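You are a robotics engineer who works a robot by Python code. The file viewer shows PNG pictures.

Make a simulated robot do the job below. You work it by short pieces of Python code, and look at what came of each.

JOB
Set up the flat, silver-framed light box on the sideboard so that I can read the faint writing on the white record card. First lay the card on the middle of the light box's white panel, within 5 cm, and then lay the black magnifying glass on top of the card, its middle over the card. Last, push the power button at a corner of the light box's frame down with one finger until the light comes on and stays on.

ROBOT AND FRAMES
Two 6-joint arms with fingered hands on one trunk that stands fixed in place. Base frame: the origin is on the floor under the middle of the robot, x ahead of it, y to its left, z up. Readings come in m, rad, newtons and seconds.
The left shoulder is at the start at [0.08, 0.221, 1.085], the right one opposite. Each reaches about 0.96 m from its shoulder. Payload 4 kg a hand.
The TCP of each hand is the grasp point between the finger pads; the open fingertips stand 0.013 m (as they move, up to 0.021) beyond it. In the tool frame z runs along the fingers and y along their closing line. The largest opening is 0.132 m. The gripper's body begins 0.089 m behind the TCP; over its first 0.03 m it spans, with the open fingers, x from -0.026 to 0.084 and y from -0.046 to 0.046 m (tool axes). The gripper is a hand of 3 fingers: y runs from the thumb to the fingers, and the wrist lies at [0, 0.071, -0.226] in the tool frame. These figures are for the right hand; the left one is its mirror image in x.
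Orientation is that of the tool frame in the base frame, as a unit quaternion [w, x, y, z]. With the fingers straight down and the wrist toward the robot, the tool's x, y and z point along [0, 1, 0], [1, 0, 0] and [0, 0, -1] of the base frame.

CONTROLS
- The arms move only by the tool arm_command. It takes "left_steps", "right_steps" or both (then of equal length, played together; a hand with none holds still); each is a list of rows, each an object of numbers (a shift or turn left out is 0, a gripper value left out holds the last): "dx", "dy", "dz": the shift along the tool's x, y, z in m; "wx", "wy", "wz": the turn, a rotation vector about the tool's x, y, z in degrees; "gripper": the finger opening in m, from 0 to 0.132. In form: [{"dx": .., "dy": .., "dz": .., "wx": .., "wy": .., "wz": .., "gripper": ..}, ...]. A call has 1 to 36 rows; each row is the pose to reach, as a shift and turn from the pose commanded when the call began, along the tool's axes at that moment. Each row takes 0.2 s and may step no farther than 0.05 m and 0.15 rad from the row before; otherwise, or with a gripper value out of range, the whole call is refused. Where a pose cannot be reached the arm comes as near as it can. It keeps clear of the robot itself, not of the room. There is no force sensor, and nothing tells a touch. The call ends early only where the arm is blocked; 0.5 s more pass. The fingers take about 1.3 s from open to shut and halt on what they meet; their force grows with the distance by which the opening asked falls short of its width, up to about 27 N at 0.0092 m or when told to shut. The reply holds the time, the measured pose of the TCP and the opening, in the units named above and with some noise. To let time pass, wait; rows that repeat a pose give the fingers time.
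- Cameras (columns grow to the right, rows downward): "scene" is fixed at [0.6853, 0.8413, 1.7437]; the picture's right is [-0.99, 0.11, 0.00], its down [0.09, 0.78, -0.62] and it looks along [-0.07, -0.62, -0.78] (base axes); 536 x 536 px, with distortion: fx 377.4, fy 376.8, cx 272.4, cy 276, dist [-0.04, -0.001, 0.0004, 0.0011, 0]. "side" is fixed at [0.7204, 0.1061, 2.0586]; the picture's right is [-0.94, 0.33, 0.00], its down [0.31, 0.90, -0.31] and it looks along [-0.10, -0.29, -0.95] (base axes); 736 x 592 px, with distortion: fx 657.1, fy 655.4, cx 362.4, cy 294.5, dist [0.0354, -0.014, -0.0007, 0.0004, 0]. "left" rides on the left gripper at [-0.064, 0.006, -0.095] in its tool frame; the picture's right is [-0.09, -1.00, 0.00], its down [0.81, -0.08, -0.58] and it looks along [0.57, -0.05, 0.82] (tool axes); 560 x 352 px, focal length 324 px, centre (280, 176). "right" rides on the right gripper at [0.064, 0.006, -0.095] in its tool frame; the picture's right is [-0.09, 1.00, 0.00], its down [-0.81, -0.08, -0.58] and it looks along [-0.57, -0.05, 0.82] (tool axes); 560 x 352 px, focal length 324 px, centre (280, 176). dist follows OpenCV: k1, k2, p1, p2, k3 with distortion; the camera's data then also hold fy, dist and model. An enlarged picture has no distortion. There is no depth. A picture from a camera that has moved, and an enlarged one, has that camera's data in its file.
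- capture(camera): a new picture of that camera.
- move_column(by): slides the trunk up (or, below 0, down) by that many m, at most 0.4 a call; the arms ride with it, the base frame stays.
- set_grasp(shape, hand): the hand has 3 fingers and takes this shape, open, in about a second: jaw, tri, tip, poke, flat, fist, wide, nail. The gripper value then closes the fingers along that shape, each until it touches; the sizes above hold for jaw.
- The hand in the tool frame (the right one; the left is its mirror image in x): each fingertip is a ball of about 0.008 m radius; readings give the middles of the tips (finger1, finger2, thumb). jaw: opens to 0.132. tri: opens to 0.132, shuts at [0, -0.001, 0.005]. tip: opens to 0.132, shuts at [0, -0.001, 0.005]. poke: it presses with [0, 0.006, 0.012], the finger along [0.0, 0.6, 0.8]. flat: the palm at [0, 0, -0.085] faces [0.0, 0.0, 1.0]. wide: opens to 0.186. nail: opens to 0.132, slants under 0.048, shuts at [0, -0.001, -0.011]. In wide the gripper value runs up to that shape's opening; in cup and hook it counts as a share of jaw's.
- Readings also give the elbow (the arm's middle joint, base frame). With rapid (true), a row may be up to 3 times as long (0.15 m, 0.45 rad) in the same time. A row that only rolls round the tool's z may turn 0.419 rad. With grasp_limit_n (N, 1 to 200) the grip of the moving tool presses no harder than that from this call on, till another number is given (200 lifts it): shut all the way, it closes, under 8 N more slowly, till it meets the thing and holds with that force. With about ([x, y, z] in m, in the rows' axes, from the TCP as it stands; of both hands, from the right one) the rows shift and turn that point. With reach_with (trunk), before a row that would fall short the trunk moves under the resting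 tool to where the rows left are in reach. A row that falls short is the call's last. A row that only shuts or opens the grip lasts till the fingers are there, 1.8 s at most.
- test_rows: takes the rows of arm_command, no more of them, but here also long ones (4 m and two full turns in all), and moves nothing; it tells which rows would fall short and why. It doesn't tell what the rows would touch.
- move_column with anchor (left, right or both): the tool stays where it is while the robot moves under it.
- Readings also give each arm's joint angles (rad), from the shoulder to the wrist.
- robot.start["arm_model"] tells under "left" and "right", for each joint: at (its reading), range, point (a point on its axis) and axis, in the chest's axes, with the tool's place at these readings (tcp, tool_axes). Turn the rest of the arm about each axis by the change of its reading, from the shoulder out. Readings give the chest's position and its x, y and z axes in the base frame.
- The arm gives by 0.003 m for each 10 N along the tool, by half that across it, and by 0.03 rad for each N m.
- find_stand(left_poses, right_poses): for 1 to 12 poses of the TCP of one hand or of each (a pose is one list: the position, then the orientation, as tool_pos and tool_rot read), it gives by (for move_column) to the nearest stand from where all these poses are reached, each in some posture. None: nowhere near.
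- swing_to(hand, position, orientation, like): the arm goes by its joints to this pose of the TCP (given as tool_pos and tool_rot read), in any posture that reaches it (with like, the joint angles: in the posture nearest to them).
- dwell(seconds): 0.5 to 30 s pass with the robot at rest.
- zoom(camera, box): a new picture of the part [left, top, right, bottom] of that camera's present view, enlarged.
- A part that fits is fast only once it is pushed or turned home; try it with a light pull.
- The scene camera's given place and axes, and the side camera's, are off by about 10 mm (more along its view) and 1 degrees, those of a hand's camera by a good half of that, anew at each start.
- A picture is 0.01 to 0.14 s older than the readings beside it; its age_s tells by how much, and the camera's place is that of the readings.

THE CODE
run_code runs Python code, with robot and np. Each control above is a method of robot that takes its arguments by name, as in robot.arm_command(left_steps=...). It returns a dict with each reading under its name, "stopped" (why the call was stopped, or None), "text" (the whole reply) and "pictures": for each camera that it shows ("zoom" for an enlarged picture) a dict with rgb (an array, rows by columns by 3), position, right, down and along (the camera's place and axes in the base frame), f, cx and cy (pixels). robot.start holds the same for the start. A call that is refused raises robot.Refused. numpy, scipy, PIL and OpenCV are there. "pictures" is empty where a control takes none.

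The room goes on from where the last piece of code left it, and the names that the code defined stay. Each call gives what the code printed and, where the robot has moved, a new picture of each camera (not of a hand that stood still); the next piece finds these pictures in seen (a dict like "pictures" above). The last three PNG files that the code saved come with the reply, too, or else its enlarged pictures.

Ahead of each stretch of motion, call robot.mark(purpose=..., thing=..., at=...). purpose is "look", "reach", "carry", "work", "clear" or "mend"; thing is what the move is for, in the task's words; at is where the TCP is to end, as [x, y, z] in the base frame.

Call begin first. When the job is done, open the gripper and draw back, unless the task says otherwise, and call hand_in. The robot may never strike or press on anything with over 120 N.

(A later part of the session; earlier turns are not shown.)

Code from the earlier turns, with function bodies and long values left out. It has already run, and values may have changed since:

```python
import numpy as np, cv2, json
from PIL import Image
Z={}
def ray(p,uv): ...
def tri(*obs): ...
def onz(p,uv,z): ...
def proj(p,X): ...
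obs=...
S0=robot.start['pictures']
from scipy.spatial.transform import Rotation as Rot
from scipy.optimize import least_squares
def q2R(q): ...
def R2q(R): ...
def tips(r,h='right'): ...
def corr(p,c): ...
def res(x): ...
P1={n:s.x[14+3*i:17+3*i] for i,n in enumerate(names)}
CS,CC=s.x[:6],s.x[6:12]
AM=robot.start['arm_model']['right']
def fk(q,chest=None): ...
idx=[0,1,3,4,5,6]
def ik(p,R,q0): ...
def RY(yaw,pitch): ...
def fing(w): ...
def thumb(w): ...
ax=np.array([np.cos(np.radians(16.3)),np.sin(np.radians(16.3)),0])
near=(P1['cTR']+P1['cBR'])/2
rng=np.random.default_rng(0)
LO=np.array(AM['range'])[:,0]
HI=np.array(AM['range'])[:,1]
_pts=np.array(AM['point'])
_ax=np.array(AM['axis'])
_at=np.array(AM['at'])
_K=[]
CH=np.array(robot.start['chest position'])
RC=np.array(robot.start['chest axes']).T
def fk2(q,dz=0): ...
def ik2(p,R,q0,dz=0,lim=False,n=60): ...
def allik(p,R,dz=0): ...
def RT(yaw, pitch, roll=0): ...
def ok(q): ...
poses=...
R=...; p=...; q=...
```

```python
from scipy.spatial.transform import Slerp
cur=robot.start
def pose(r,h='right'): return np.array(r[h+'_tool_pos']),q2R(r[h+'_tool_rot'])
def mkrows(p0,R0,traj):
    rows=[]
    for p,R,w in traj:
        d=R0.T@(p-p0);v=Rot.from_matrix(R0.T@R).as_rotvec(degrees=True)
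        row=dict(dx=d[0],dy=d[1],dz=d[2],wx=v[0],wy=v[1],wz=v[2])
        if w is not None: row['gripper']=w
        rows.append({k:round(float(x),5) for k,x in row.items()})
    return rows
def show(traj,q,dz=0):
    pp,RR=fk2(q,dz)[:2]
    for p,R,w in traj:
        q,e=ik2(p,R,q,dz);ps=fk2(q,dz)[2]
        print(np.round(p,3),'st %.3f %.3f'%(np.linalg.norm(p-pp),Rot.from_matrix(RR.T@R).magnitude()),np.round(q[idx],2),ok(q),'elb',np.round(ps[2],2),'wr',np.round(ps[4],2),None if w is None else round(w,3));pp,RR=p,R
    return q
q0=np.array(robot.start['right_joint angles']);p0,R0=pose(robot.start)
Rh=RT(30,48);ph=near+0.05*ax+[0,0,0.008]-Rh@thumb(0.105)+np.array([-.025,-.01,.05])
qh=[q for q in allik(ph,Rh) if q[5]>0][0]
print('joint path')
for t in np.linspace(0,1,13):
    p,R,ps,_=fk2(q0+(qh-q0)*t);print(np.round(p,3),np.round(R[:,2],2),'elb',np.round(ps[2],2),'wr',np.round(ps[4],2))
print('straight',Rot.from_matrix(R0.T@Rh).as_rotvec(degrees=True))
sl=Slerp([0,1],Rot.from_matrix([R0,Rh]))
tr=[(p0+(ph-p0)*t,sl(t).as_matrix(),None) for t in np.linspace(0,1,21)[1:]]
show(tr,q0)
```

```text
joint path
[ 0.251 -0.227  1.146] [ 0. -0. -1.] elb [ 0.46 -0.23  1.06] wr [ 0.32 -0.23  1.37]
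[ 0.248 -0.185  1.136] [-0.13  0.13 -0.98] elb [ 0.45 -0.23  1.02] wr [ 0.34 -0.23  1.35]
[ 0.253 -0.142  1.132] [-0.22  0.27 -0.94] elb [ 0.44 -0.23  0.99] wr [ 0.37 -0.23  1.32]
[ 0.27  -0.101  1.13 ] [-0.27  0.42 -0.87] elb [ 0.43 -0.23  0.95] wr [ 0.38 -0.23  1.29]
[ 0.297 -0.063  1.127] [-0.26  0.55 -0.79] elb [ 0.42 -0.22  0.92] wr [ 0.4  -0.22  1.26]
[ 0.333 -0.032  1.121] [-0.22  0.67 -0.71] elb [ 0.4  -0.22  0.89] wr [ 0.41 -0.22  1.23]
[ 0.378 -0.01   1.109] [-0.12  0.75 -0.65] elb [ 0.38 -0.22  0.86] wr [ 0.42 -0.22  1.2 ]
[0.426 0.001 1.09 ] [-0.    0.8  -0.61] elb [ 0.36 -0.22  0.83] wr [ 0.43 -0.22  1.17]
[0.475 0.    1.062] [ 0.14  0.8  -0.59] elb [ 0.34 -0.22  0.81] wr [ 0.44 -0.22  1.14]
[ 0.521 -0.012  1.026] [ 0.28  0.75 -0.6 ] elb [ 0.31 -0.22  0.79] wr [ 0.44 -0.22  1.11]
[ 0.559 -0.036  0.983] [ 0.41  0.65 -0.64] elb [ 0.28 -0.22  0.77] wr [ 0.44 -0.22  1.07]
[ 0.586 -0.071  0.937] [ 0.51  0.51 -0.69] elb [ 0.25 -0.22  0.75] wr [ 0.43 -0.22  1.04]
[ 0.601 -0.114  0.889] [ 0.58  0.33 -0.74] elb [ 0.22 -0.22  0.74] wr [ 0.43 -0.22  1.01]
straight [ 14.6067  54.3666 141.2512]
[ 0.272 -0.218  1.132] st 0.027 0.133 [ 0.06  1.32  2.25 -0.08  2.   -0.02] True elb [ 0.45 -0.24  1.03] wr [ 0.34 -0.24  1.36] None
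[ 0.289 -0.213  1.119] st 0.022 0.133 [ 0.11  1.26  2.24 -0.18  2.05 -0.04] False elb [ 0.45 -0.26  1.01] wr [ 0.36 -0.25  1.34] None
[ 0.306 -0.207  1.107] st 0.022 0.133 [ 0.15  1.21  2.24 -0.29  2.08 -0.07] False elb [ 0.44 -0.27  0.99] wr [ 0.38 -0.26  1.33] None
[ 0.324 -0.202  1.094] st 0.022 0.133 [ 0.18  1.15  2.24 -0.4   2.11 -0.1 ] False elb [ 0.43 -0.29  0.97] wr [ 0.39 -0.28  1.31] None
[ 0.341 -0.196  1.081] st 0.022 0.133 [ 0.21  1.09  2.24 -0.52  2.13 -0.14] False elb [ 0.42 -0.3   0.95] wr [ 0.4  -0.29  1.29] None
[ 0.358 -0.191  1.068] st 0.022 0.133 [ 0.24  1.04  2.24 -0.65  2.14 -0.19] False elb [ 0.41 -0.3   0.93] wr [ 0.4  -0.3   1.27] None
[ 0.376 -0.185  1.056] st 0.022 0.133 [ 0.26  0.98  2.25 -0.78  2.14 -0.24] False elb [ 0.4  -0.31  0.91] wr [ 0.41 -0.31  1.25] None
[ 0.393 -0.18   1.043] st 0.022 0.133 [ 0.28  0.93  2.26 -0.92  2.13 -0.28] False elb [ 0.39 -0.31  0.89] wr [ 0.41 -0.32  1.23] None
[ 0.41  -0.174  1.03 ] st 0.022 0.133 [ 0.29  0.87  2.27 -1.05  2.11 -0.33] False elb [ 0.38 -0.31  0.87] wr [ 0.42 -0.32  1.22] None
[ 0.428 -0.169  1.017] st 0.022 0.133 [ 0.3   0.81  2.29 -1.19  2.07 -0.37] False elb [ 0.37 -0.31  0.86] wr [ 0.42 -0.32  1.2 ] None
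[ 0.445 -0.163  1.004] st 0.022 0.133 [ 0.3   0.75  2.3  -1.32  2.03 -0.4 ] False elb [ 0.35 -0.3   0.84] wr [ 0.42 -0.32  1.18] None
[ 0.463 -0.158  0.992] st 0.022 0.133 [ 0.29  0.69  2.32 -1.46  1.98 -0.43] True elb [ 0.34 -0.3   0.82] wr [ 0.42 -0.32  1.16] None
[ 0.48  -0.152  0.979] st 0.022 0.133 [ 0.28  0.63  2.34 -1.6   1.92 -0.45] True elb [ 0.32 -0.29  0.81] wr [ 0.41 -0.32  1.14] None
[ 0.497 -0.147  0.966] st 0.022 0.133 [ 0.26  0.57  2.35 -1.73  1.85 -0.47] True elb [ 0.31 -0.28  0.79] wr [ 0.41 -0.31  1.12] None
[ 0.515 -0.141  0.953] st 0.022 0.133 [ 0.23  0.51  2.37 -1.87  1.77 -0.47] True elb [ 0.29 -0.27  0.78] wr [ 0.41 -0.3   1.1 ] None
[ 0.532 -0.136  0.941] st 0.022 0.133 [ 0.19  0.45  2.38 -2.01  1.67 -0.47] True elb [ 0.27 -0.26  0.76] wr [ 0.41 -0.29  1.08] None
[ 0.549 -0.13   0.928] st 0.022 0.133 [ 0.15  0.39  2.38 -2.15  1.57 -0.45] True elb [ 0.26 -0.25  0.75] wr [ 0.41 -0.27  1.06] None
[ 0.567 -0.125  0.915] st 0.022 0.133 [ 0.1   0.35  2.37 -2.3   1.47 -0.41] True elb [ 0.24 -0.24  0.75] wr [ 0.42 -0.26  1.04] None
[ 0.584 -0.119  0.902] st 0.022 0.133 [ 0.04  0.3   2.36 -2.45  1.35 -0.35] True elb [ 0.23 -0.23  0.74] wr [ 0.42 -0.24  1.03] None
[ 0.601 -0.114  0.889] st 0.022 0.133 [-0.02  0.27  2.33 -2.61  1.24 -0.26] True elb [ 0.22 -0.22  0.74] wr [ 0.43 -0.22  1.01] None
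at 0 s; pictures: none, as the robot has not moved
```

```python
def ease(n,a=0.2):
    t=(np.arange(n)+0.5)/n;v=np.minimum(1,np.minimum(t,1-t)/a+0.15);return np.cumsum(v)/v.sum()
tr=[]
pa,Ra=fk2(q0)[:2]
for t in ease(25,0.15):
    pj,Rj=fk2(q0+(qh-q0)*t)[:2]
    pj=pj+(p0-pa)*(1-t)
    p=0.55*(p0+(ph-p0)*t)+0.45*pj
    R=Slerp([0,1],Rot.from_matrix([Rj,sl(min(t,1)).as_matrix()]))(0.3).as_matrix()
    tr.append((p,R,0.132+(0.105-0.132)*min(1,t*1.5)))
show(tr,q0)
rows=mkrows(p0,R0,tr)
print(robot.test_rows(right_steps=rows)['text'])
```

```text
[ 0.256 -0.22   1.142] st 0.010 0.036 [ 0.02  1.36  2.26 -0.02  1.95 -0.01] True elb [ 0.45 -0.23  1.05] wr [ 0.33 -0.23  1.37] 0.131
[ 0.26  -0.213  1.137] st 0.009 0.070 [ 0.03  1.33  2.25 -0.07  1.95 -0.02] True elb [ 0.45 -0.23  1.03] wr [ 0.34 -0.23  1.36] 0.13
[ 0.267 -0.203  1.13 ] st 0.014 0.104 [ 0.06  1.28  2.25 -0.15  1.96 -0.04] True elb [ 0.45 -0.24  1.02] wr [ 0.36 -0.24  1.35] 0.129
[ 0.276 -0.19   1.123] st 0.018 0.128 [ 0.08  1.23  2.24 -0.25  1.96 -0.07] True elb [ 0.44 -0.25  1.  ] wr [ 0.37 -0.25  1.33] 0.127
[ 0.286 -0.177  1.115] st 0.018 0.128 [ 0.1   1.17  2.23 -0.35  1.95 -0.1 ] True elb [ 0.44 -0.26  0.98] wr [ 0.39 -0.25  1.32] 0.125
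[ 0.298 -0.164  1.109] st 0.019 0.128 [ 0.13  1.12  2.23 -0.45  1.94 -0.12] True elb [ 0.43 -0.27  0.96] wr [ 0.4  -0.26  1.3 ] 0.124
[ 0.311 -0.151  1.102] st 0.019 0.128 [ 0.15  1.06  2.23 -0.56  1.93 -0.15] True elb [ 0.42 -0.27  0.94] wr [ 0.41 -0.27  1.28] 0.122
[ 0.326 -0.139  1.095] st 0.020 0.128 [ 0.16  1.01  2.23 -0.66  1.91 -0.18] True elb [ 0.41 -0.28  0.92] wr [ 0.42 -0.28  1.26] 0.12
[ 0.342 -0.128  1.088] st 0.021 0.128 [ 0.18  0.96  2.23 -0.77  1.88 -0.2 ] True elb [ 0.4  -0.28  0.9 ] wr [ 0.43 -0.28  1.25] 0.118
[ 0.359 -0.117  1.081] st 0.021 0.128 [ 0.19  0.91  2.23 -0.87  1.86 -0.23] True elb [ 0.39 -0.28  0.89] wr [ 0.43 -0.29  1.23] 0.116
[ 0.377 -0.108  1.072] st 0.022 0.127 [ 0.2   0.86  2.24 -0.98  1.83 -0.25] True elb [ 0.38 -0.28  0.87] wr [ 0.43 -0.29  1.21] 0.114
[ 0.396 -0.1    1.063] st 0.023 0.127 [ 0.2   0.8   2.25 -1.09  1.79 -0.27] True elb [ 0.37 -0.28  0.85] wr [ 0.44 -0.3   1.19] 0.113
[ 0.416 -0.093  1.053] st 0.023 0.126 [ 0.21  0.75  2.26 -1.21  1.76 -0.28] True elb [ 0.36 -0.28  0.84] wr [ 0.44 -0.3   1.17] 0.111
[ 0.436 -0.088  1.042] st 0.024 0.126 [ 0.21  0.7   2.27 -1.32  1.72 -0.3 ] True elb [ 0.34 -0.28  0.82] wr [ 0.44 -0.3   1.15] 0.109
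[ 0.457 -0.084  1.03 ] st 0.024 0.125 [ 0.2   0.65  2.29 -1.44  1.68 -0.31] True elb [ 0.33 -0.27  0.81] wr [ 0.44 -0.29  1.14] 0.107
[ 0.477 -0.082  1.017] st 0.024 0.124 [ 0.19  0.6   2.3  -1.56  1.63 -0.32] True elb [ 0.32 -0.27  0.8 ] wr [ 0.43 -0.29  1.12] 0.105
[ 0.497 -0.082  1.002] st 0.025 0.122 [ 0.18  0.55  2.32 -1.69  1.59 -0.33] True elb [ 0.3  -0.26  0.79] wr [ 0.43 -0.29  1.1 ] 0.105
[ 0.516 -0.083  0.987] st 0.025 0.121 [ 0.16  0.5   2.33 -1.82  1.54 -0.33] True elb [ 0.29 -0.26  0.77] wr [ 0.43 -0.28  1.09] 0.105
[ 0.535 -0.085  0.971] st 0.025 0.120 [ 0.14  0.45  2.34 -1.95  1.49 -0.33] True elb [ 0.28 -0.25  0.76] wr [ 0.43 -0.27  1.07] 0.105
[ 0.552 -0.089  0.954] st 0.024 0.118 [ 0.11  0.41  2.34 -2.09  1.44 -0.33] True elb [ 0.26 -0.24  0.76] wr [ 0.43 -0.26  1.06] 0.105
[ 0.567 -0.094  0.936] st 0.024 0.116 [ 0.08  0.36  2.35 -2.22  1.38 -0.32] True elb [ 0.25 -0.23  0.75] wr [ 0.43 -0.25  1.04] 0.105
[ 0.582 -0.101  0.919] st 0.024 0.115 [ 0.04  0.33  2.35 -2.37  1.33 -0.31] True elb [ 0.24 -0.23  0.74] wr [ 0.42 -0.24  1.03] 0.105
[ 0.592 -0.107  0.904] st 0.019 0.093 [ 0.01  0.3   2.34 -2.49  1.29 -0.29] True elb [ 0.23 -0.22  0.74] wr [ 0.42 -0.23  1.02] 0.105
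[ 0.598 -0.111  0.894] st 0.012 0.062 [-0.01  0.28  2.34 -2.57  1.26 -0.27] True elb [ 0.22 -0.22  0.74] wr [ 0.42 -0.22  1.01] 0.105
[ 0.601 -0.114  0.889] st 0.006 0.032 [-0.02  0.27  2.33 -2.61  1.24 -0.26] True elb [ 0.22 -0.22  0.74] wr [ 0.43 -0.22  1.01] 0.105
every row is in reach
right fingertips at the last pose, as now bent (base frame): [[0.562, -0.152, 0.837], [0.55, -0.131, 0.837], [0.651, -0.086, 0.937]]
at 0 s; pictures: scene, side
```

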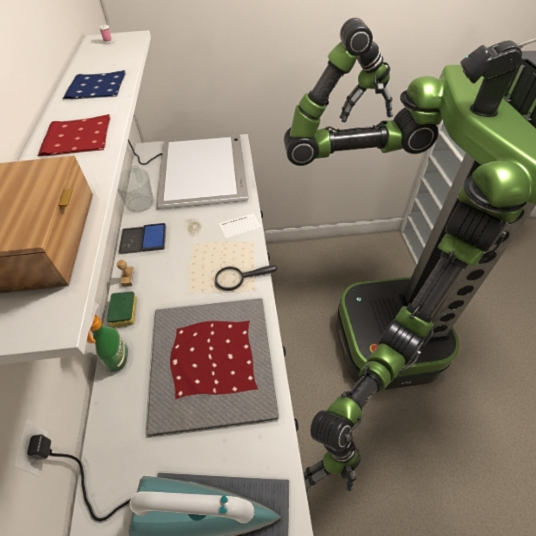

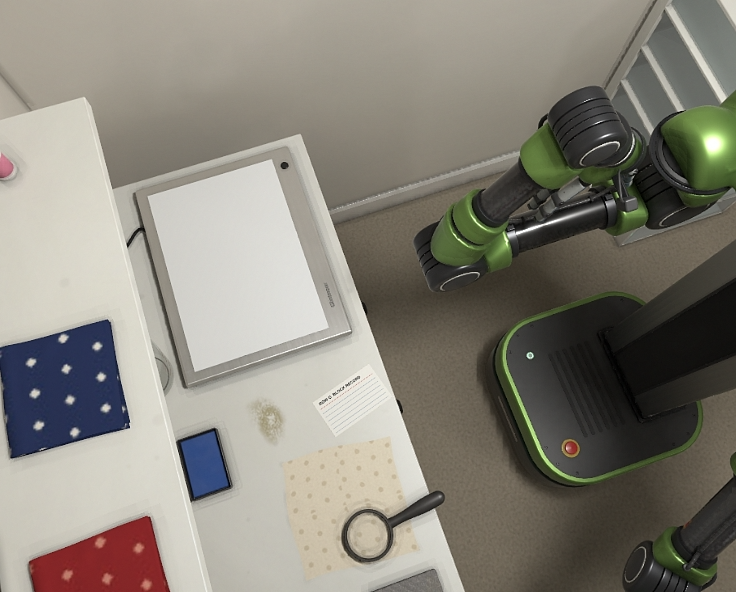

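```python
ph=near+0.05*ax+[0,0,0.008]-Rh@thumb(0.132)+np.array([-.012,-.005,.045])
qh=[q for q in allik(ph,Rh) if q[5]>0][0]
tr=[]
for t in ease(24,0.15):
    pj,Rj=fk2(q0+(qh-q0)*t)[:2]
    pj=pj+(p0-pa)*(1-t)
    p=0.55*(p0+(ph-p0)*t)+0.45*pj
    R=Slerp([0,1],Rot.from_matrix([Rj,sl(min(t,1)).as_matrix()]))(0.3).as_matrix()
    tr.append((p,R,None))
rows=mkrows(p0,R0,tr)
t=robot.test_rows(right_steps=rows)['text'];print(t)
assert 'every row is in reach' in t
robot.mark(purpose='reach',thing='white record card',at=ph.tolist())
cur=robot.arm_command(right_steps=rows);print(cur['text'])
cmd=(ph.copy(),Rh.copy())
print(ph,R2q(Rh),tips(cur))
```

```text
every row is in reach
right fingertips at the last pose, as now bent (base frame): [[0.566, -0.152, 0.823], [0.554, -0.131, 0.823], [0.655, -0.086, 0.923]]
clock: 6.0
left_tool_pos: [0.5321, 0.6864, 0.6204]
left_tool_rot: [-0.003, 0.686, 0.685, 0.247]
left_width: 0.1319
left_shape: jaw
left_fingertips: [[-0.0118, 0.074, 0.005], [0.0116, 0.0737, 0.0053], [0.0005, -0.0751, 0.0038]]
left_joint angles: [0.716, 0.599, 0.0, 1.22, -0.496, -1.854, -0.723]
left_elbow: [0.2617, 0.3802, 0.7969]
right_tool_pos: [0.6054, -0.1171, 0.8759]
right_tool_rot: [-0.309, 0.809, -0.467, 0.18]
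right_width: 0.1319
right_shape: jaw
right_fingertips: [[0.012, 0.0737, 0.0053], [-0.0123, 0.074, 0.0045], [0.0001, -0.0748, 0.0043]]
right_joint angles: [-0.007, 0.246, 0.0, 2.321, -2.595, 1.21, -0.291]
right_elbow: [0.2047, -0.2175, 0.7307]
right joints allow a turn about the tool's z of: [0.175, -1.396]
trunk travel left (down, up): [-0.338, 0.502]
chest position: [0.0028, 0.0006, 1.0859]
chest axes: [[1.0, 0.0, -0.0025], [0.0, 1.0, -0.0011], [0.0025, 0.0011, 1.0]]
[ 0.6056 -0.1136  0.8754] [-0.31035574820837, 0.8085043658224876, -0.4667902132486009, 0.1791839747726502] [[ 0.567  -0.1532  0.8228]
 [ 0.5542 -0.1326  0.8231]
 [ 0.6561 -0.0878  0.9226]]
at 6 s; pictures: scene, right, side
```

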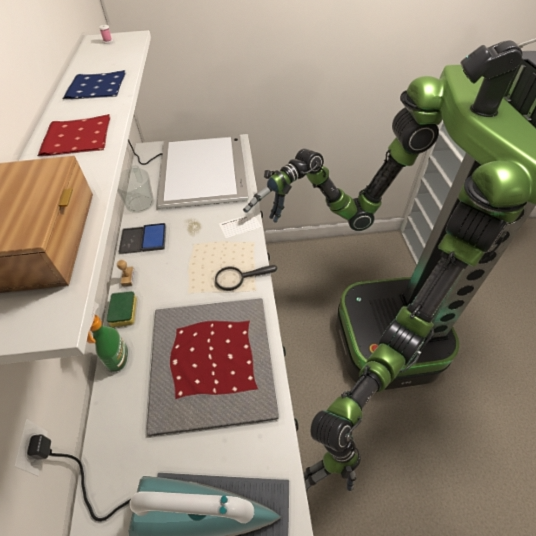

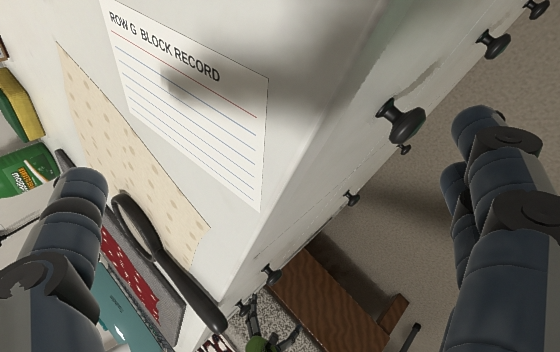

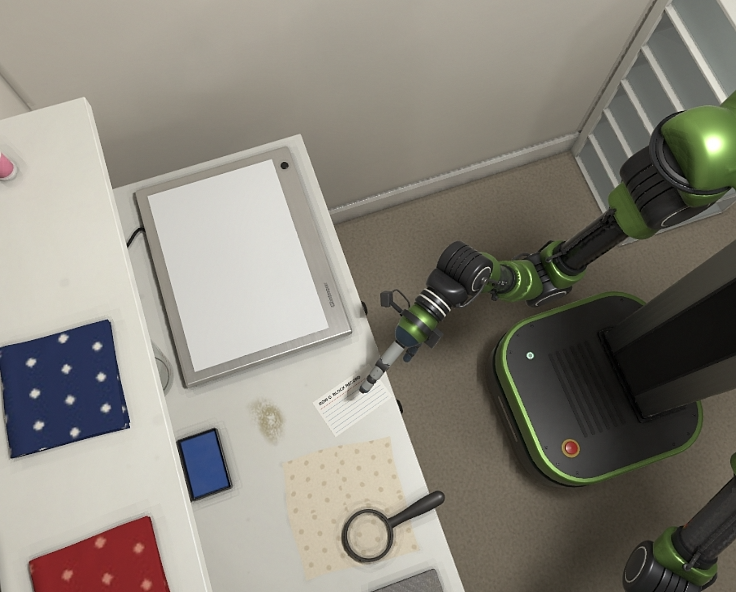

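```python
H1=seen['right'];print({a:b for a,b in H1.items() if a!='rgb'})
r=robot.zoom(camera='side',box=[305,330,425,426]);Z['s5']=r['pictures']['zoom'];print(r['text'])
r=robot.zoom(camera='scene',box=[210,165,300,255]);Z['c7']=r['pictures']['zoom']
Image.fromarray(Z['s5']['rgb']).save('s5.png');Image.fromarray(Z['c7']['rgb']).save('c7.png')
Image.fromarray(H1['rgb']).resize((1680,1056),Image.BICUBIC).save('h1.png')
for t in tips(cur): print(proj(H1,t),proj(corr(Z['s5'],CS),t),proj(corr(Z['c7'],CC),t))
for n in ['cTL','cTR','cBR','cBL','cloth_fr','cloth_fl','lens','hend']: print(n,proj(H1,P1[n]))
r=robot.capture(camera='right');print(r['text'])
```

```text
{'position': array([ 0.5775, -0.2046,  0.9425]), 'right': array([-0.6884, -0.29  , -0.6649]), 'down': array([-0.6901,  0.5445,  0.4769]), 'along': array([ 0.2237,  0.7871, -0.5749]), 'f': 324.3, 'cx': 280.0, 'cy': 176.0, 'age_s': 0.041}
6.12 times; it has an f, cx and cy of its own
[498.244  109.6176] [555.3374 102.5521] [362.6435 310.0203]
[481.2034 171.5699] [616.0345 150.0782] [388.2387 330.9947]
[ 79.3996 175.5953] [355.011  331.6787] [214.4487 269.5106]
cTL [80.8962 -6.3673]
cTR [252.3804  88.836 ]
cBR [247.028  221.3153]
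cBL [118.4707 115.0851]
cloth_fr [201.2878 232.7752]
cloth_fl [175.3435 290.4802]
lens [125.5938 231.8934]
hend [209.4972 323.9327]
taken
at 6 s; pictures: s5.png, c7.png, h1.png
```

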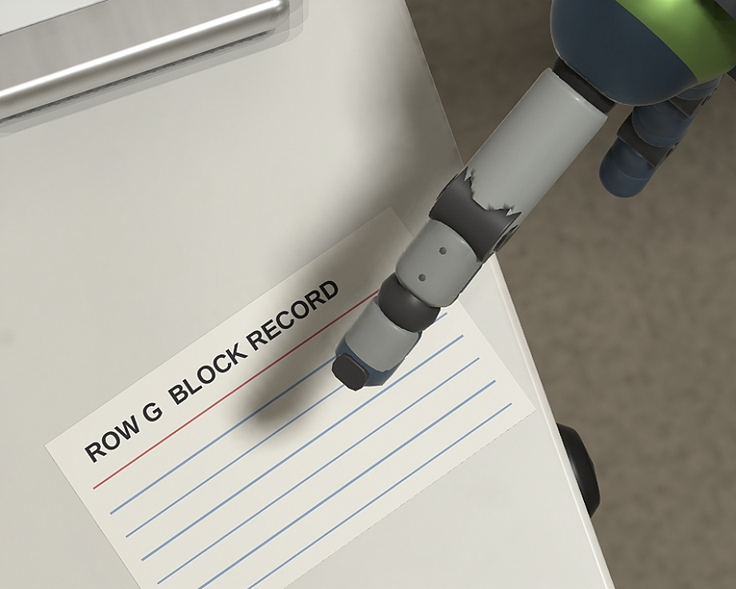

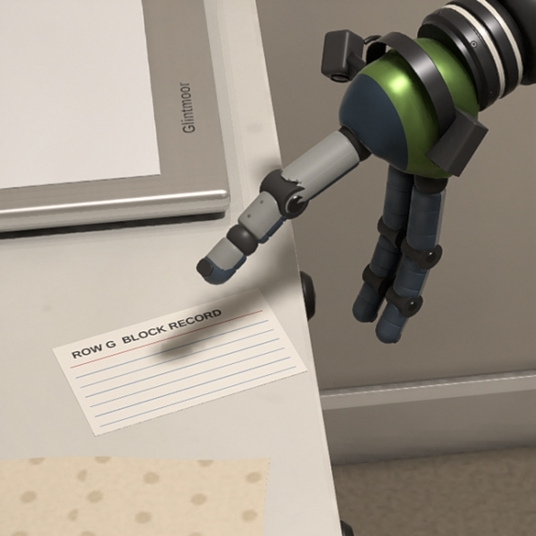

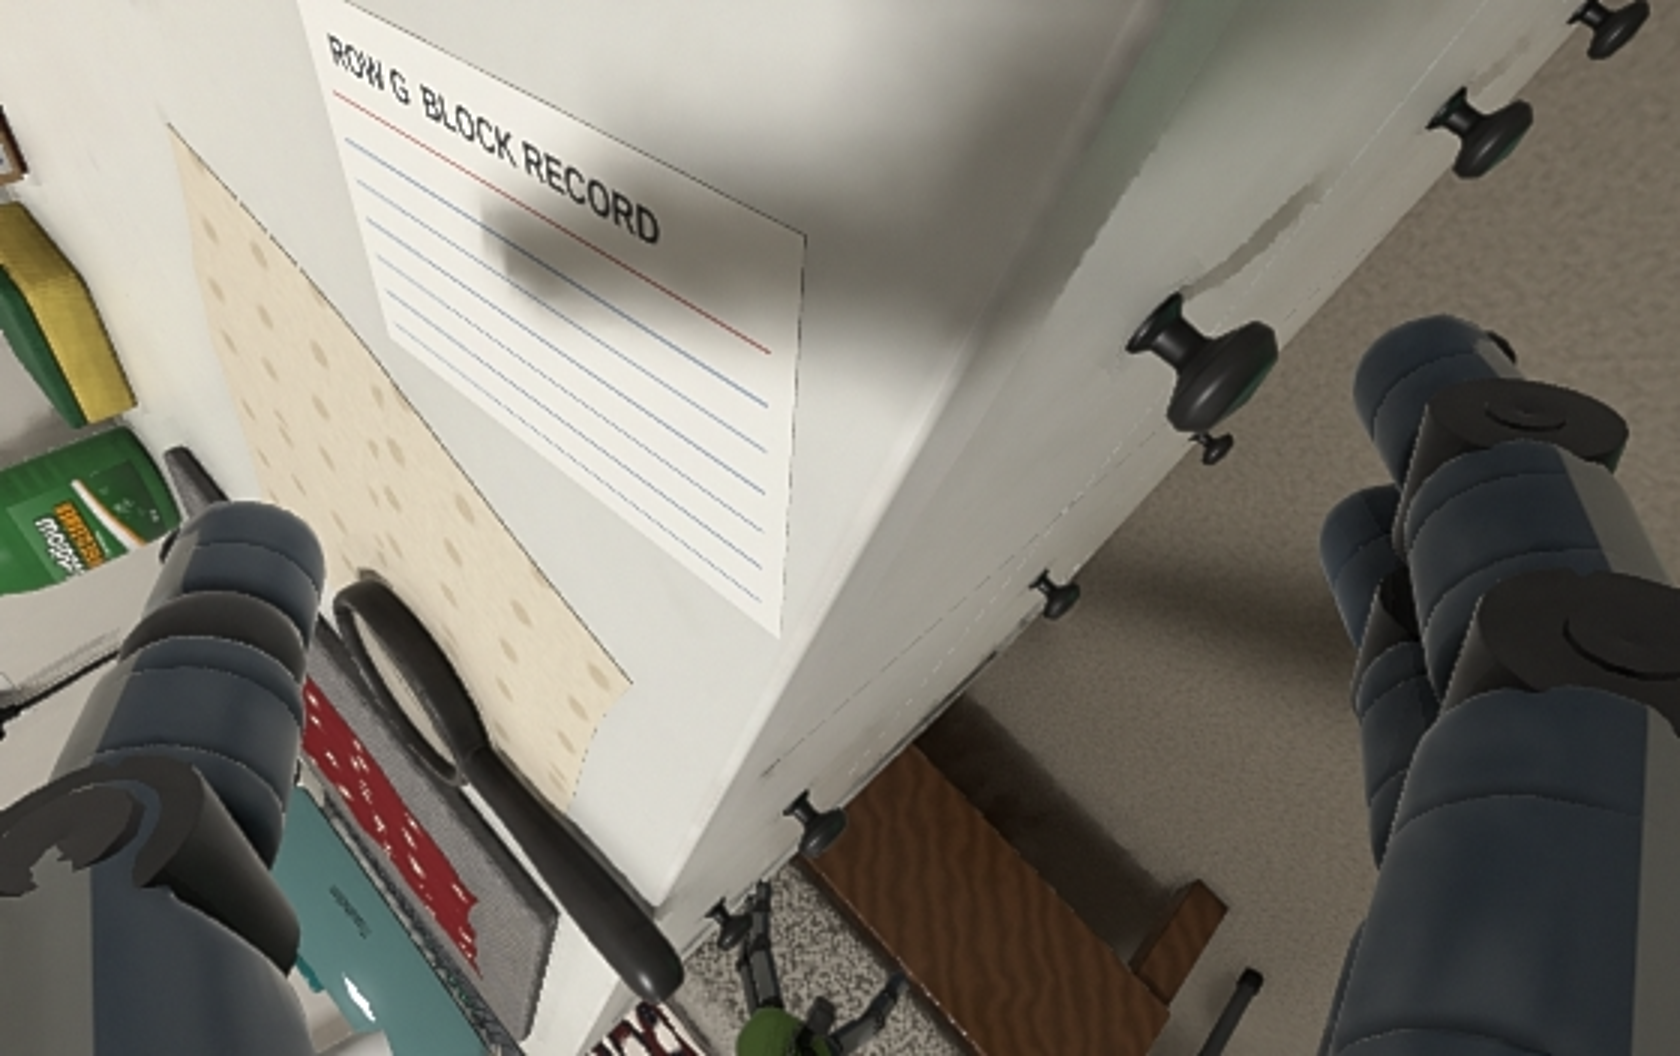

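```python
Z['h1']=H1;TP={'h1':pose(cur)};cur1=cur
obs['cTR']+=(('h1',(268.7,78.3)),);obs['cBR']+=(('h1',(260,213)),);obs['cBL']+=(('h1',(129.3,112)),)
obs['cloth_fr']+=(('h1',(210.7,227.7)),)
obs['cloth_br']=(('s1',(39,559)),('h1',(56,41)));P1['cloth_br']=np.array([.85,-.02,.87])
obs['knob']=(('s1',(576,305)),('c1',(438,450)),('h1',(411,126)));P1['knob']=np.array([.59,-.05,.73])
tabpts=['cTL','cTR','cBR','cBL','cloth_fr','cloth_fl','tabcorner','cloth_br']
T1=tips(cur1)
known=[('c4',(131,485),tips(robot.start)[0],8,None),('c4',(365,457),tips(robot.start)[2],8,None),('c5',(371,472),tips(robot.start,'left')[2],8,None),
 ('c7',(215,268),T1[2],2,'h1'),('c7',(366,308),T1[0],2,'h1'),('c7',(389,329),T1[1],2,'h1'),('s5',(363,362),T1[2],3,'h1'),('s5',(622,174),T1[1],3,'h1'),
 ('h1',(476,129.3),T1[0],5,'h1'),('h1',(460.7,183),T1[1],5,'h1'),('h1',(85.7,190),T1[2],5,'h1')]
SIG={'lens':4,'hend':4,'knob':5,'cloth_br':2,'cloth_fr':2}
def hcorr(p,R,ch,dp=np.zeros(6)):
    Rd=Rot.from_rotvec(dp[3:]).as_matrix()
    return corr(corr(p,np.r_[R@ch[:3],R@ch[3:]]),dp)
def BA(extra=None,verbose=True):
    global P1,CS,CC,CHD,ZT,ZP,DP
    names=list(obs);hs=list(TP);o=20+6*len(hs)
    def cams(x):
        D={h:x[20+6*i:26+6*i] for i,h in enumerate(hs)};cache={}
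        def cam(a):
            if a not in cache:
                cache[a]=corr(Z[a],x[:6]) if a[0]=='s' else corr(Z[a],x[6:12]) if a[0]=='c' else hcorr(Z[a],TP[a.split('_')[0]][1],x[12:18],D[a.split('_')[0]])
            return cache[a]
        return cam,D
    def res(x):
        cam,D=cams(x);X={n:x[o+3*i:o+3+3*i] for i,n in enumerate(names)}
        r=list(x[0:3]/.008)+list(x[3:6]/.011)+list(x[6:9]/.008)+list(x[9:12]/.011)+list(x[12:15]/.005)+list(x[15:18]/.007)
        for h in hs: r+=list(D[h][:3]/.0015)+list(D[h][3:]/.002)
        for n in names:
            for a,uv in obs[n]: r+=list((proj(cam(a),X[n])-uv)/SIG.get(n,1.2))
        for n in tabpts: r.append((X[n][2]-x[18])/(0.001 if 'cloth' in n else 0.0004))
        for n in['p1','p2','p3','p4']: r.append((X[n][2]-x[19])/0.0005)
        for a,uv,t,sg,h in known: r+=list((proj(cam(a),t+(D[h][:3] if h else 0))-uv)/sg)
        if extra: r+=extra(x,X)
        return np.array(r)
    x0=np.r_[np.zeros(18),.87,.89,np.zeros(6*len(hs)),np.concatenate([P1[n] for n in names])]
    s=least_squares(res,x0);sd=np.sqrt(np.diag(np.linalg.inv(s.jac.T@s.jac)))
    P1.update({n:s.x[o+3*i:o+3+3*i] for i,n in enumerate(names)})
    CS,CC,CHD,ZT,ZP=s.x[:6],s.x[6:12],s.x[12:18],s.x[18],s.x[19];cam,DP=cams(s.x)
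    print('cost',s.cost,'\nside',CS,'\nscene',CC,'\nhand',CHD,'\nzt,zp',ZT,ZP,sd[18:20],DP)
    if verbose:
        for n in names: print(n,P1[n])
        for a,uv,t,sg,h in known: print(a,uv,proj(cam(a),t+(DP[h][:3] if h else 0))-uv)
    return cam
cam=BA()
for a,b in [('cTL','cTR'),('cTR','cBR'),('cBR','cBL'),('cBL','cTL'),('p1','p2'),('p2','p3')]:
    print(a,b,np.linalg.norm(P1[a]-P1[b]))
for a,uv in [('s1',(458,0)),('s1',(665,589)),('s2',(691,589))]: print(onz(cam(a),uv,ZT))
print([k for k in r])
```

```text
cost 12.296719421953533 
side [-0.0012 -0.0047  0.0059 -0.0057 -0.0026  0.0052] 
scene [-0.0028  0.0039 -0.005  -0.0035 -0.0076 -0.0139] 
hand [ 0.0069  0.0045 -0.0028 -0.0014  0.0045  0.0046] 
zt,zp 0.8602335623927184 0.8815177726864805 [0.0016 0.0023] {'h1': array([ 0.0001,  0.0001,  0.0001, -0.0001,  0.0001, -0.0005])}
cTL [ 0.7514 -0.1036  0.8603]
cTR [ 0.6302 -0.1393  0.8601]
cBR [ 0.6093 -0.0667  0.8603]
cBL [ 0.7305 -0.0313  0.8602]
cloth_fr [ 0.6369 -0.0012  0.86  ]
cloth_fl [0.6531 0.1947 0.8606]
p1 [ 0.9372 -0.5987  0.8815]
p2 [ 0.6808 -0.5984  0.8815]
p3 [ 0.6799 -0.2238  0.8815]
p4 [ 0.936  -0.2233  0.8815]
btn [ 0.66   -0.5753  0.8835]
tabcorner [ 0.6067 -0.6487  0.8602]
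lens [0.7281 0.1436 0.8718]
hend [0.5941 0.1244 0.8678]
shelf [ 0.8994 -0.4996  1.3277]
cloth_br [ 0.834  -0.0182  0.8601]
knob [ 0.5877 -0.0631  0.7112]
c4 (131, 485) [ 1.7293 -0.5992]
c4 (365, 457) [ 2.0044 -2.5074]
c5 (371, 472) [-2.3948  2.5196]
c7 (215, 268) [-0.5702  0.31  ]
c7 (366, 308) [-2.7101  1.1339]
c7 (389, 329) [-0.1565  1.1339]
s5 (363, 362) [ 1.2862 -4.0366]
s5 (622, 174) [3.4888 0.6965]
h1 (476, 129.3) [-0.7883 -2.6052]
h1 (460.7, 183) [1.206  0.8508]
h1 (85.7, 190) [-4.9748 -0.6581]
cTL cTR 0.1263738853524553
cTR cBR 0.0755915379788491
cBR cBL 0.1262765913538675
cBL cTL 0.07525516419009146
p1 p2 0.2564150472686284
p2 p3 0.37461019400347784
[ 0.6044 -0.1784  0.8602]
[0.6056 0.0717 0.8602]
[0.605  0.2795 0.8602]
['stopped', 'text', 'taken', 'pictures']
at 6 s; pictures: none, as the robot has not moved
```

```python
near=(P1['cTR']+P1['cBR'])/2;far=(P1['cTL']+P1['cBL'])/2;ax=(far-near);ax[2]=0;ax/=np.linalg.norm(ax);print(near,ax)
def brief(r):
    print('t',r['clock'],'stopped',r['stopped'],'\npos',r['right_tool_pos'],'rot',r['right_tool_rot'],'w',r['right_width'],'\ntips',r['right_fingertips'],'\n',tips(r),'\nq',r['right_joint angles'],'chest',r['chest position'])
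    for l in r['text'].split('\n'):
        if not l.startswith(('left_','right_','clock','chest','trunk travel')): print('  |',l)
def go(traj,ref=None,**kw):
    global cur,cmd
    p,R=ref if ref is not None else pose(cur)
    cur=robot.arm_command(right_steps=mkrows(p,R,traj),**kw);cmd=(traj[-1][0].copy(),traj[-1][1].copy());brief(cur)
    print('meas-cmd',pose(cur)[0]-cmd[0],Rot.from_matrix(pose(cur)[1]@cmd[1].T).as_rotvec(degrees=True))
p,R=pose(cur)
tt=near+0.05*ax;tt[2]=0.8585+0.008
pt=tt-R@np.array(cur['right_fingertips'][2]);d=pt-p;print(d)
tr=[(p+d*[a,a,b],R,None) for a,b in [(.3,.2),(.7,.5),(.95,.75),(1,.88),(1,.95),(1,1)]]
robot.mark(purpose='reach',thing='white record card',at=pt.tolist())
go(tr)
```

```text
[ 0.6197 -0.103   0.8602] [0.9596 0.2812 0.    ]
[ 0.0116 -0.0011 -0.0561]
t 7.5 stopped None 
pos [0.6166, -0.1183, 0.8199] rot [-0.31, 0.808, -0.467, 0.181] w 0.132 
tips [[0.012, 0.0737, 0.0053], [-0.0123, 0.074, 0.0045], [0.0002, -0.0763, 0.0031]] 
 [[ 0.5783 -0.1543  0.7666]
 [ 0.5655 -0.1336  0.7669]
 [ 0.6675 -0.0891  0.8687]] 
q [-0.003, 0.148, 0.0, 2.229, -2.541, 1.051, -0.408] chest [0.0025, 0.0011, 1.0849]
  | right joints allow a turn about the tool's z of: [0.349, -1.571]
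meas-cmd [-0.0004 -0.0001  0.0001] [ 0.0746 -0.1668 -0.0683]
at 7 s; pictures: scene, right, side
```

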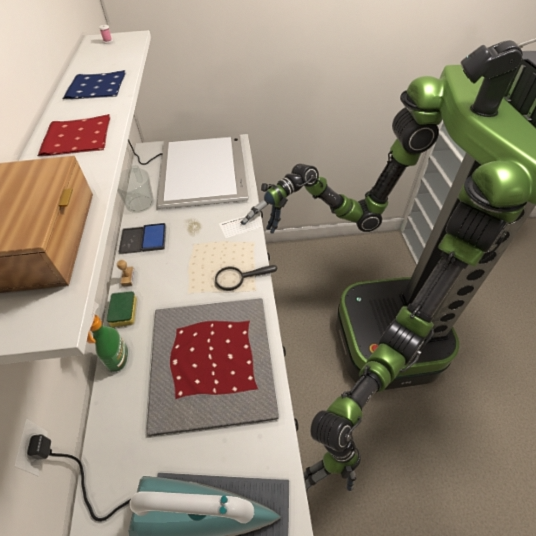

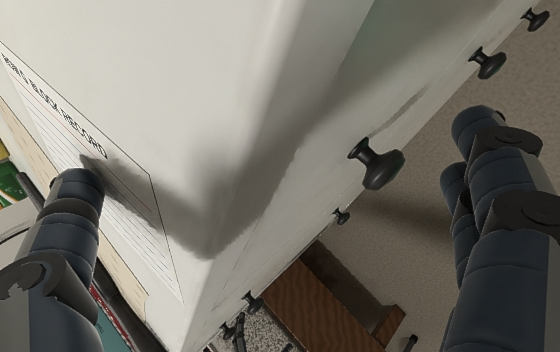

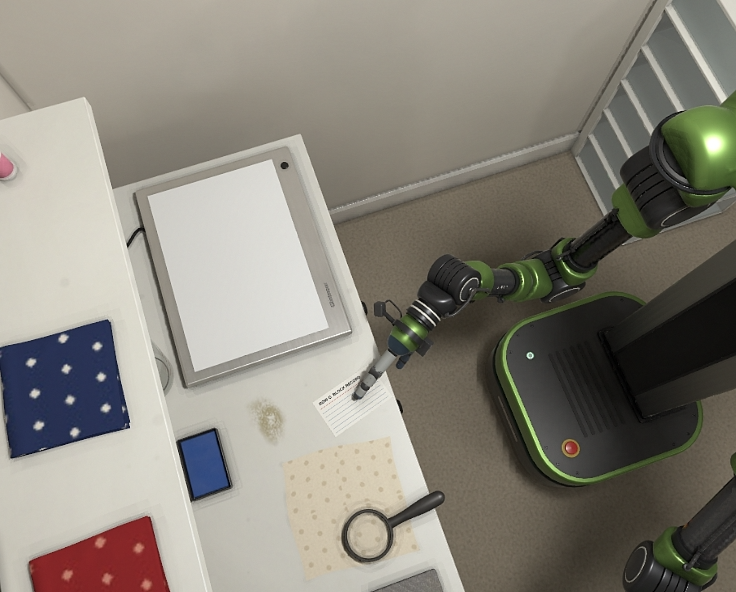

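```python
Z['h2']=seen['right'];TP['h2']=pose(cur);cur2=cur
p,R=cmd
tr=[(p-0.054*ax*t+[0,0,-0.0007],R,None) for t in ease(7,0.25)]
robot.mark(purpose='work',thing='white record card',at=tr[-1][0].tolist())
go(tr,ref=cmd)
Z['s6']=robot.zoom(camera='side',box=[315,330,455,442])['pictures']['zoom']
Z['c8']=robot.zoom(camera='scene',box=[215,175,305,265])['pictures']['zoom']
```

```text
t 9.3 stopped None 
pos [0.5636, -0.1319, 0.8195] rot [-0.31, 0.807, -0.468, 0.182] w 0.132 
tips [[0.012, 0.0737, 0.0053], [-0.0123, 0.074, 0.0045], [0.0002, -0.0763, 0.0031]] 
 [[ 0.5253 -0.1678  0.7662]
 [ 0.5126 -0.1471  0.7665]
 [ 0.6146 -0.1029  0.8684]] 
q [0.045, 0.03, 0.0, 2.379, -2.499, 1.093, -0.419] chest [0.0023, 0.0011, 1.0849]
  | right joints allow a turn about the tool's z of: [0.349, -1.396]
meas-cmd [-0.0015  0.0015  0.0004] [ 0.0771 -0.2448 -0.2499]
at 9 s; pictures: scene, right, side, 023_zoom.png, 024_zoom.png
```

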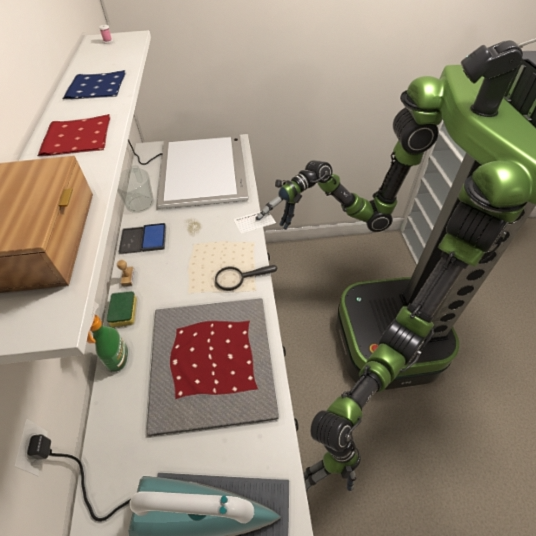

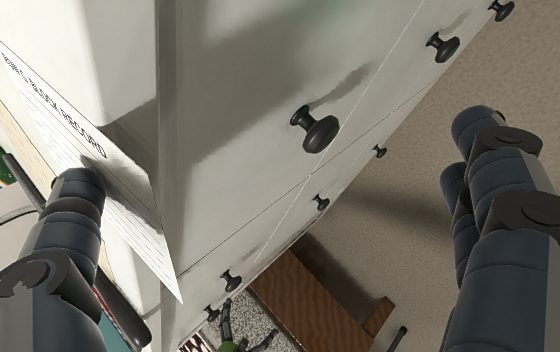

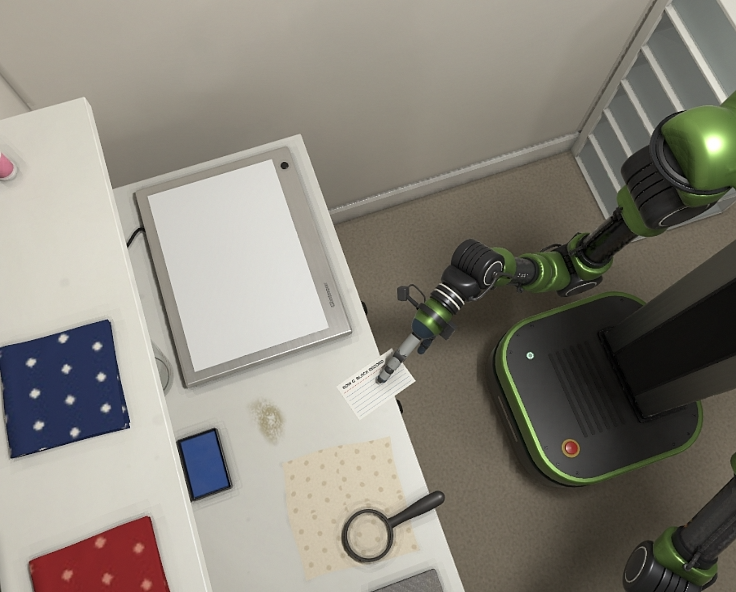

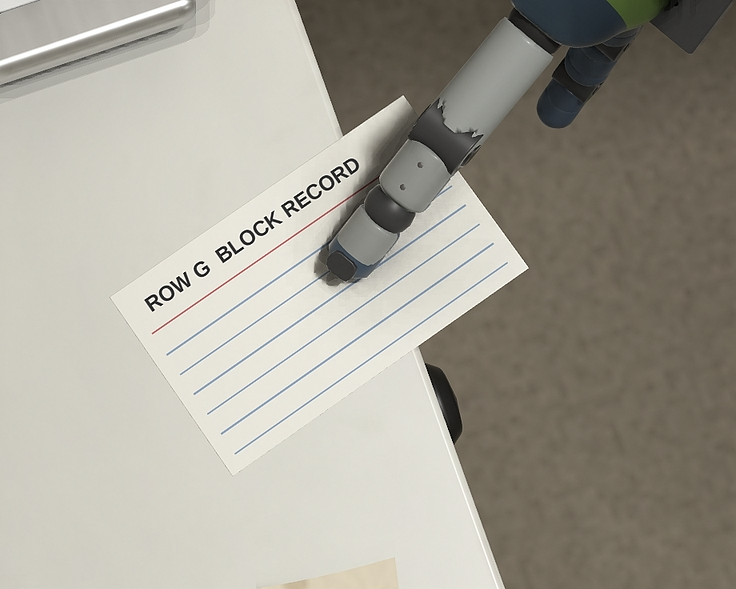

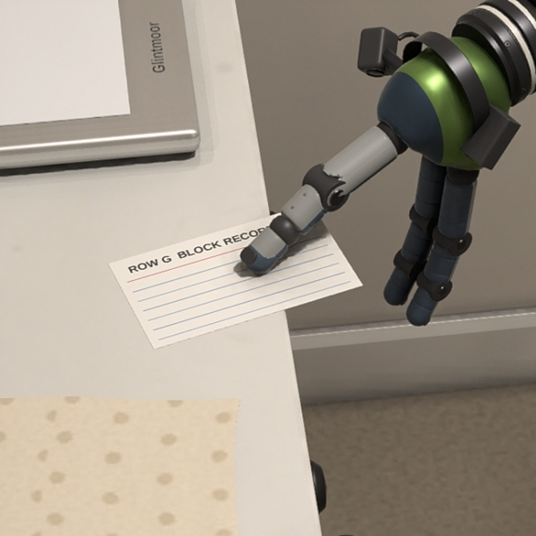

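```python
Z['h3']=seen['right'];TP['h3']=pose(cur);cur3=cur
ZC=0.8607
cs=corr(Z['s6'],CS);cc=corr(Z['c8'],CC)
C={n:onz(cs,uv,ZT) for n,uv in dict(TL=(110,297),TR=(403,95),BR=(528,268),BL=(234,474)).items()}
print(C,[onz(cc,uv,ZT) for uv in[(109,263),(362,286),(156,348)]])
print('edge',onz(cs,(342,136),ZT),onz(cs,(419,348),ZT))
near2=(C['TR']+C['BR'])/2;far2=(C['TL']+C['BL'])/2;ax2=(far2-near2)/np.linalg.norm(far2-near2);print(near2,ax2)
G=near2+0.015*ax2;G[2]=ZC-0.0003
p,R=pose(cur);th0=p+R@thumb(0.132)
Rg=RT(30,3);pg=G-Rg@np.array([0,-0.0005,0.0045])
wpre=0.036
th1=pg+Rg@thumb(wpre)
tr=[]
s_=np.array([0.04,0.14,0.29,0.46,0.63,0.79,0.92,0.98,1.0]);hz=[0.010,0.019,0.024,0.026,0.026,0.025,0.022,0.020,None]
for s,h in zip(s_,hz):
    Rr=Slerp([0,1],Rot.from_matrix([R,Rg]))(s).as_matrix()
    w=0.132+(wpre-0.132)*max(0,(s-0.04)/0.96)
    t=th0+(th1-th0)*min(1,s*1.15)
    if h is not None: t[2]=ZC+0.008+h
    tr.append((t-Rr@thumb(w),Rr,w))
    print(np.round(t,3),np.round(tr[-1][0]+Rr@(fing(w)+[0.012,0,0]),3))
show(tr,np.array(cur['right_joint angles']))
print(robot.test_rows(right_steps=mkrows(p,R,tr))['text'])
```

```text
{'TL': array([ 0.7014, -0.1184,  0.8602]), 'TR': array([ 0.5798, -0.1535,  0.8602]), 'BR': array([ 0.5591, -0.0806,  0.8602]), 'BL': array([ 0.68  , -0.0461,  0.8602])} [array([ 0.701 , -0.1185,  0.8602]), array([ 0.5595, -0.0799,  0.8602]), array([ 0.6794, -0.0461,  0.8602])]
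edge [ 0.6053 -0.1465  0.8602] [ 0.6049 -0.0665  0.8602]
[ 0.5694 -0.1171  0.8602] [0.9612 0.2759 0.    ]
[ 0.613 -0.103  0.879] [ 0.526 -0.167  0.775]
[ 0.609 -0.104  0.888] [ 0.536 -0.16   0.783]
[ 0.604 -0.106  0.893] [ 0.55  -0.151  0.79 ]
[ 0.599 -0.108  0.895] [ 0.563 -0.142  0.799]
[ 0.593 -0.11   0.895] [ 0.573 -0.135  0.81 ]
[ 0.587 -0.112  0.894] [ 0.58  -0.129  0.821]
[ 0.585 -0.112  0.891] [ 0.585 -0.126  0.83 ]
[ 0.585 -0.112  0.889] [ 0.588 -0.124  0.834]
[ 0.585 -0.112  0.887] [ 0.589 -0.124  0.834]
[ 0.564 -0.132  0.83 ] st 0.008 0.028 [ 0.04  0.03  2.39 -2.5   1.07 -0.42] True elb [ 0.13 -0.22  0.71] wr [ 0.38 -0.23  0.94] 0.132
[ 0.567 -0.129  0.838] st 0.009 0.078 [ 0.05  0.    2.39 -2.44  0.98 -0.46] True elb [ 0.12 -0.22  0.71] wr [ 0.38 -0.24  0.93] 0.122
[ 0.571 -0.126  0.844] st 0.008 0.117 [ 0.05 -0.05  2.37 -2.32  0.83 -0.57] True elb [ 0.1  -0.22  0.71] wr [ 0.37 -0.24  0.91] 0.107
[ 0.574 -0.122  0.849] st 0.007 0.133 [ 0.06 -0.1   2.33 -2.12  0.67 -0.76] True elb [ 0.08 -0.22  0.71] wr [ 0.37 -0.24  0.89] 0.09
[ 0.576 -0.119  0.853] st 0.006 0.133 [ 0.05 -0.14  2.29 -1.82  0.55 -1.06] True elb [ 0.06 -0.22  0.71] wr [ 0.37 -0.24  0.86] 0.073
[ 0.577 -0.118  0.858] st 0.005 0.125 [ 0.05 -0.17  2.23 -1.45  0.5  -1.42] True elb [ 0.05 -0.22  0.71] wr [ 0.37 -0.24  0.84] 0.057
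[ 0.578 -0.116  0.86 ] st 0.003 0.102 [ 0.04 -0.18  2.17 -1.12  0.51 -1.74] True elb [ 0.05 -0.22  0.71] wr [ 0.38 -0.23  0.82] 0.044
[ 0.58  -0.115  0.861] st 0.002 0.047 [ 0.03 -0.18  2.14 -0.98  0.53 -1.88] True elb [ 0.05 -0.22  0.71] wr [ 0.38 -0.23  0.81] 0.038
[ 0.58  -0.115  0.86 ] st 0.001 0.016 [ 0.03 -0.18  2.13 -0.94  0.55 -1.93] True elb [ 0.05 -0.22  0.71] wr [ 0.38 -0.23  0.8 ] 0.036
every row is in reach
right fingertips at the last pose, as now bent (base frame): [[0.588, -0.124, 0.785], [0.575, -0.104, 0.786], [0.588, -0.111, 0.934]]
at 9 s; pictures: scene, side
```

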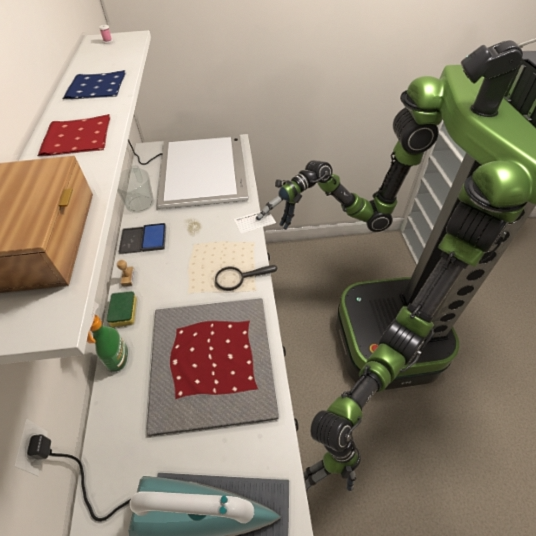

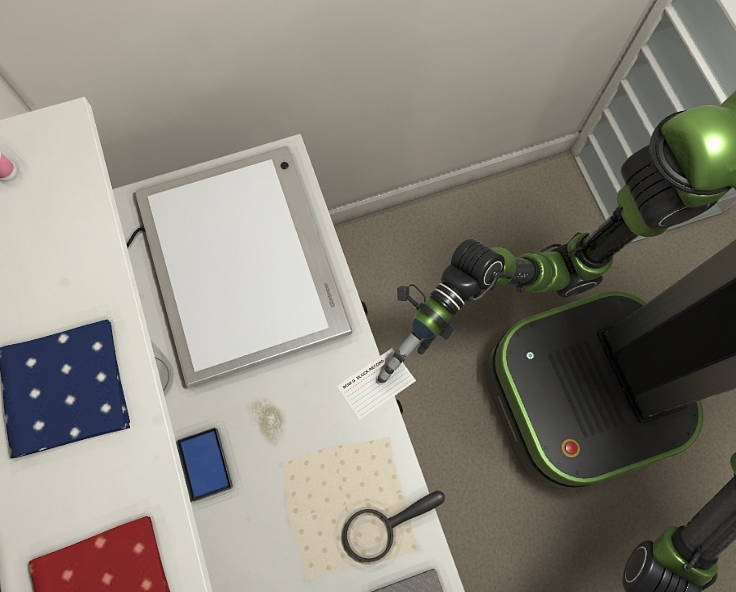

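```python
def bulge(w): return np.array([0,0,0.008*4*(w/0.132)*(1-w/0.132)])
tr=[]
for s,h in zip(s_,hz):
    Rr=Slerp([0,1],Rot.from_matrix([R,Rg]))(s).as_matrix()
    w=0.132+(wpre-0.132)*max(0,(s-0.04)/0.96)
    t=th0+(th1-th0)*min(1,s*1.15)
    if h is not None: t[2]=ZC+0.008+h
    tr.append((t-Rr@(thumb(w)+0.7*bulge(w)),Rr,w))
robot.mark(purpose='reach',thing='white record card',at=tr[-1][0].tolist())
go(tr)
Z['s7']=robot.zoom(camera='side',box=[315,330,455,442])['pictures']['zoom']
Z['c9']=robot.zoom(camera='scene',box=[225,175,315,265])['pictures']['zoom']
```

```text
t 11.8 stopped None 
pos [0.577, -0.1173, 0.86] rot [-0.598, 0.629, -0.363, 0.339] w 0.031 
tips [[0.0115, 0.021, 0.0033], [-0.0117, 0.0208, 0.004], [-0.0004, -0.019, 0.002]] 
 [[ 0.5846 -0.126   0.8388]
 [ 0.5735 -0.1056  0.8391]
 [ 0.5795 -0.1155  0.8789]] 
q [0.045, -0.19, 0.0, 2.142, -0.951, 0.557, -1.894] chest [0.0022, 0.001, 1.0849]
  | right joints allow a turn about the tool's z of: [0.524, -2.443]
meas-cmd [ 0.0009  0.0001 -0.0004] [0.3068 0.3483 0.4384]
at 12 s; pictures: scene, right, side, 029_zoom.png, 030_zoom.png
```

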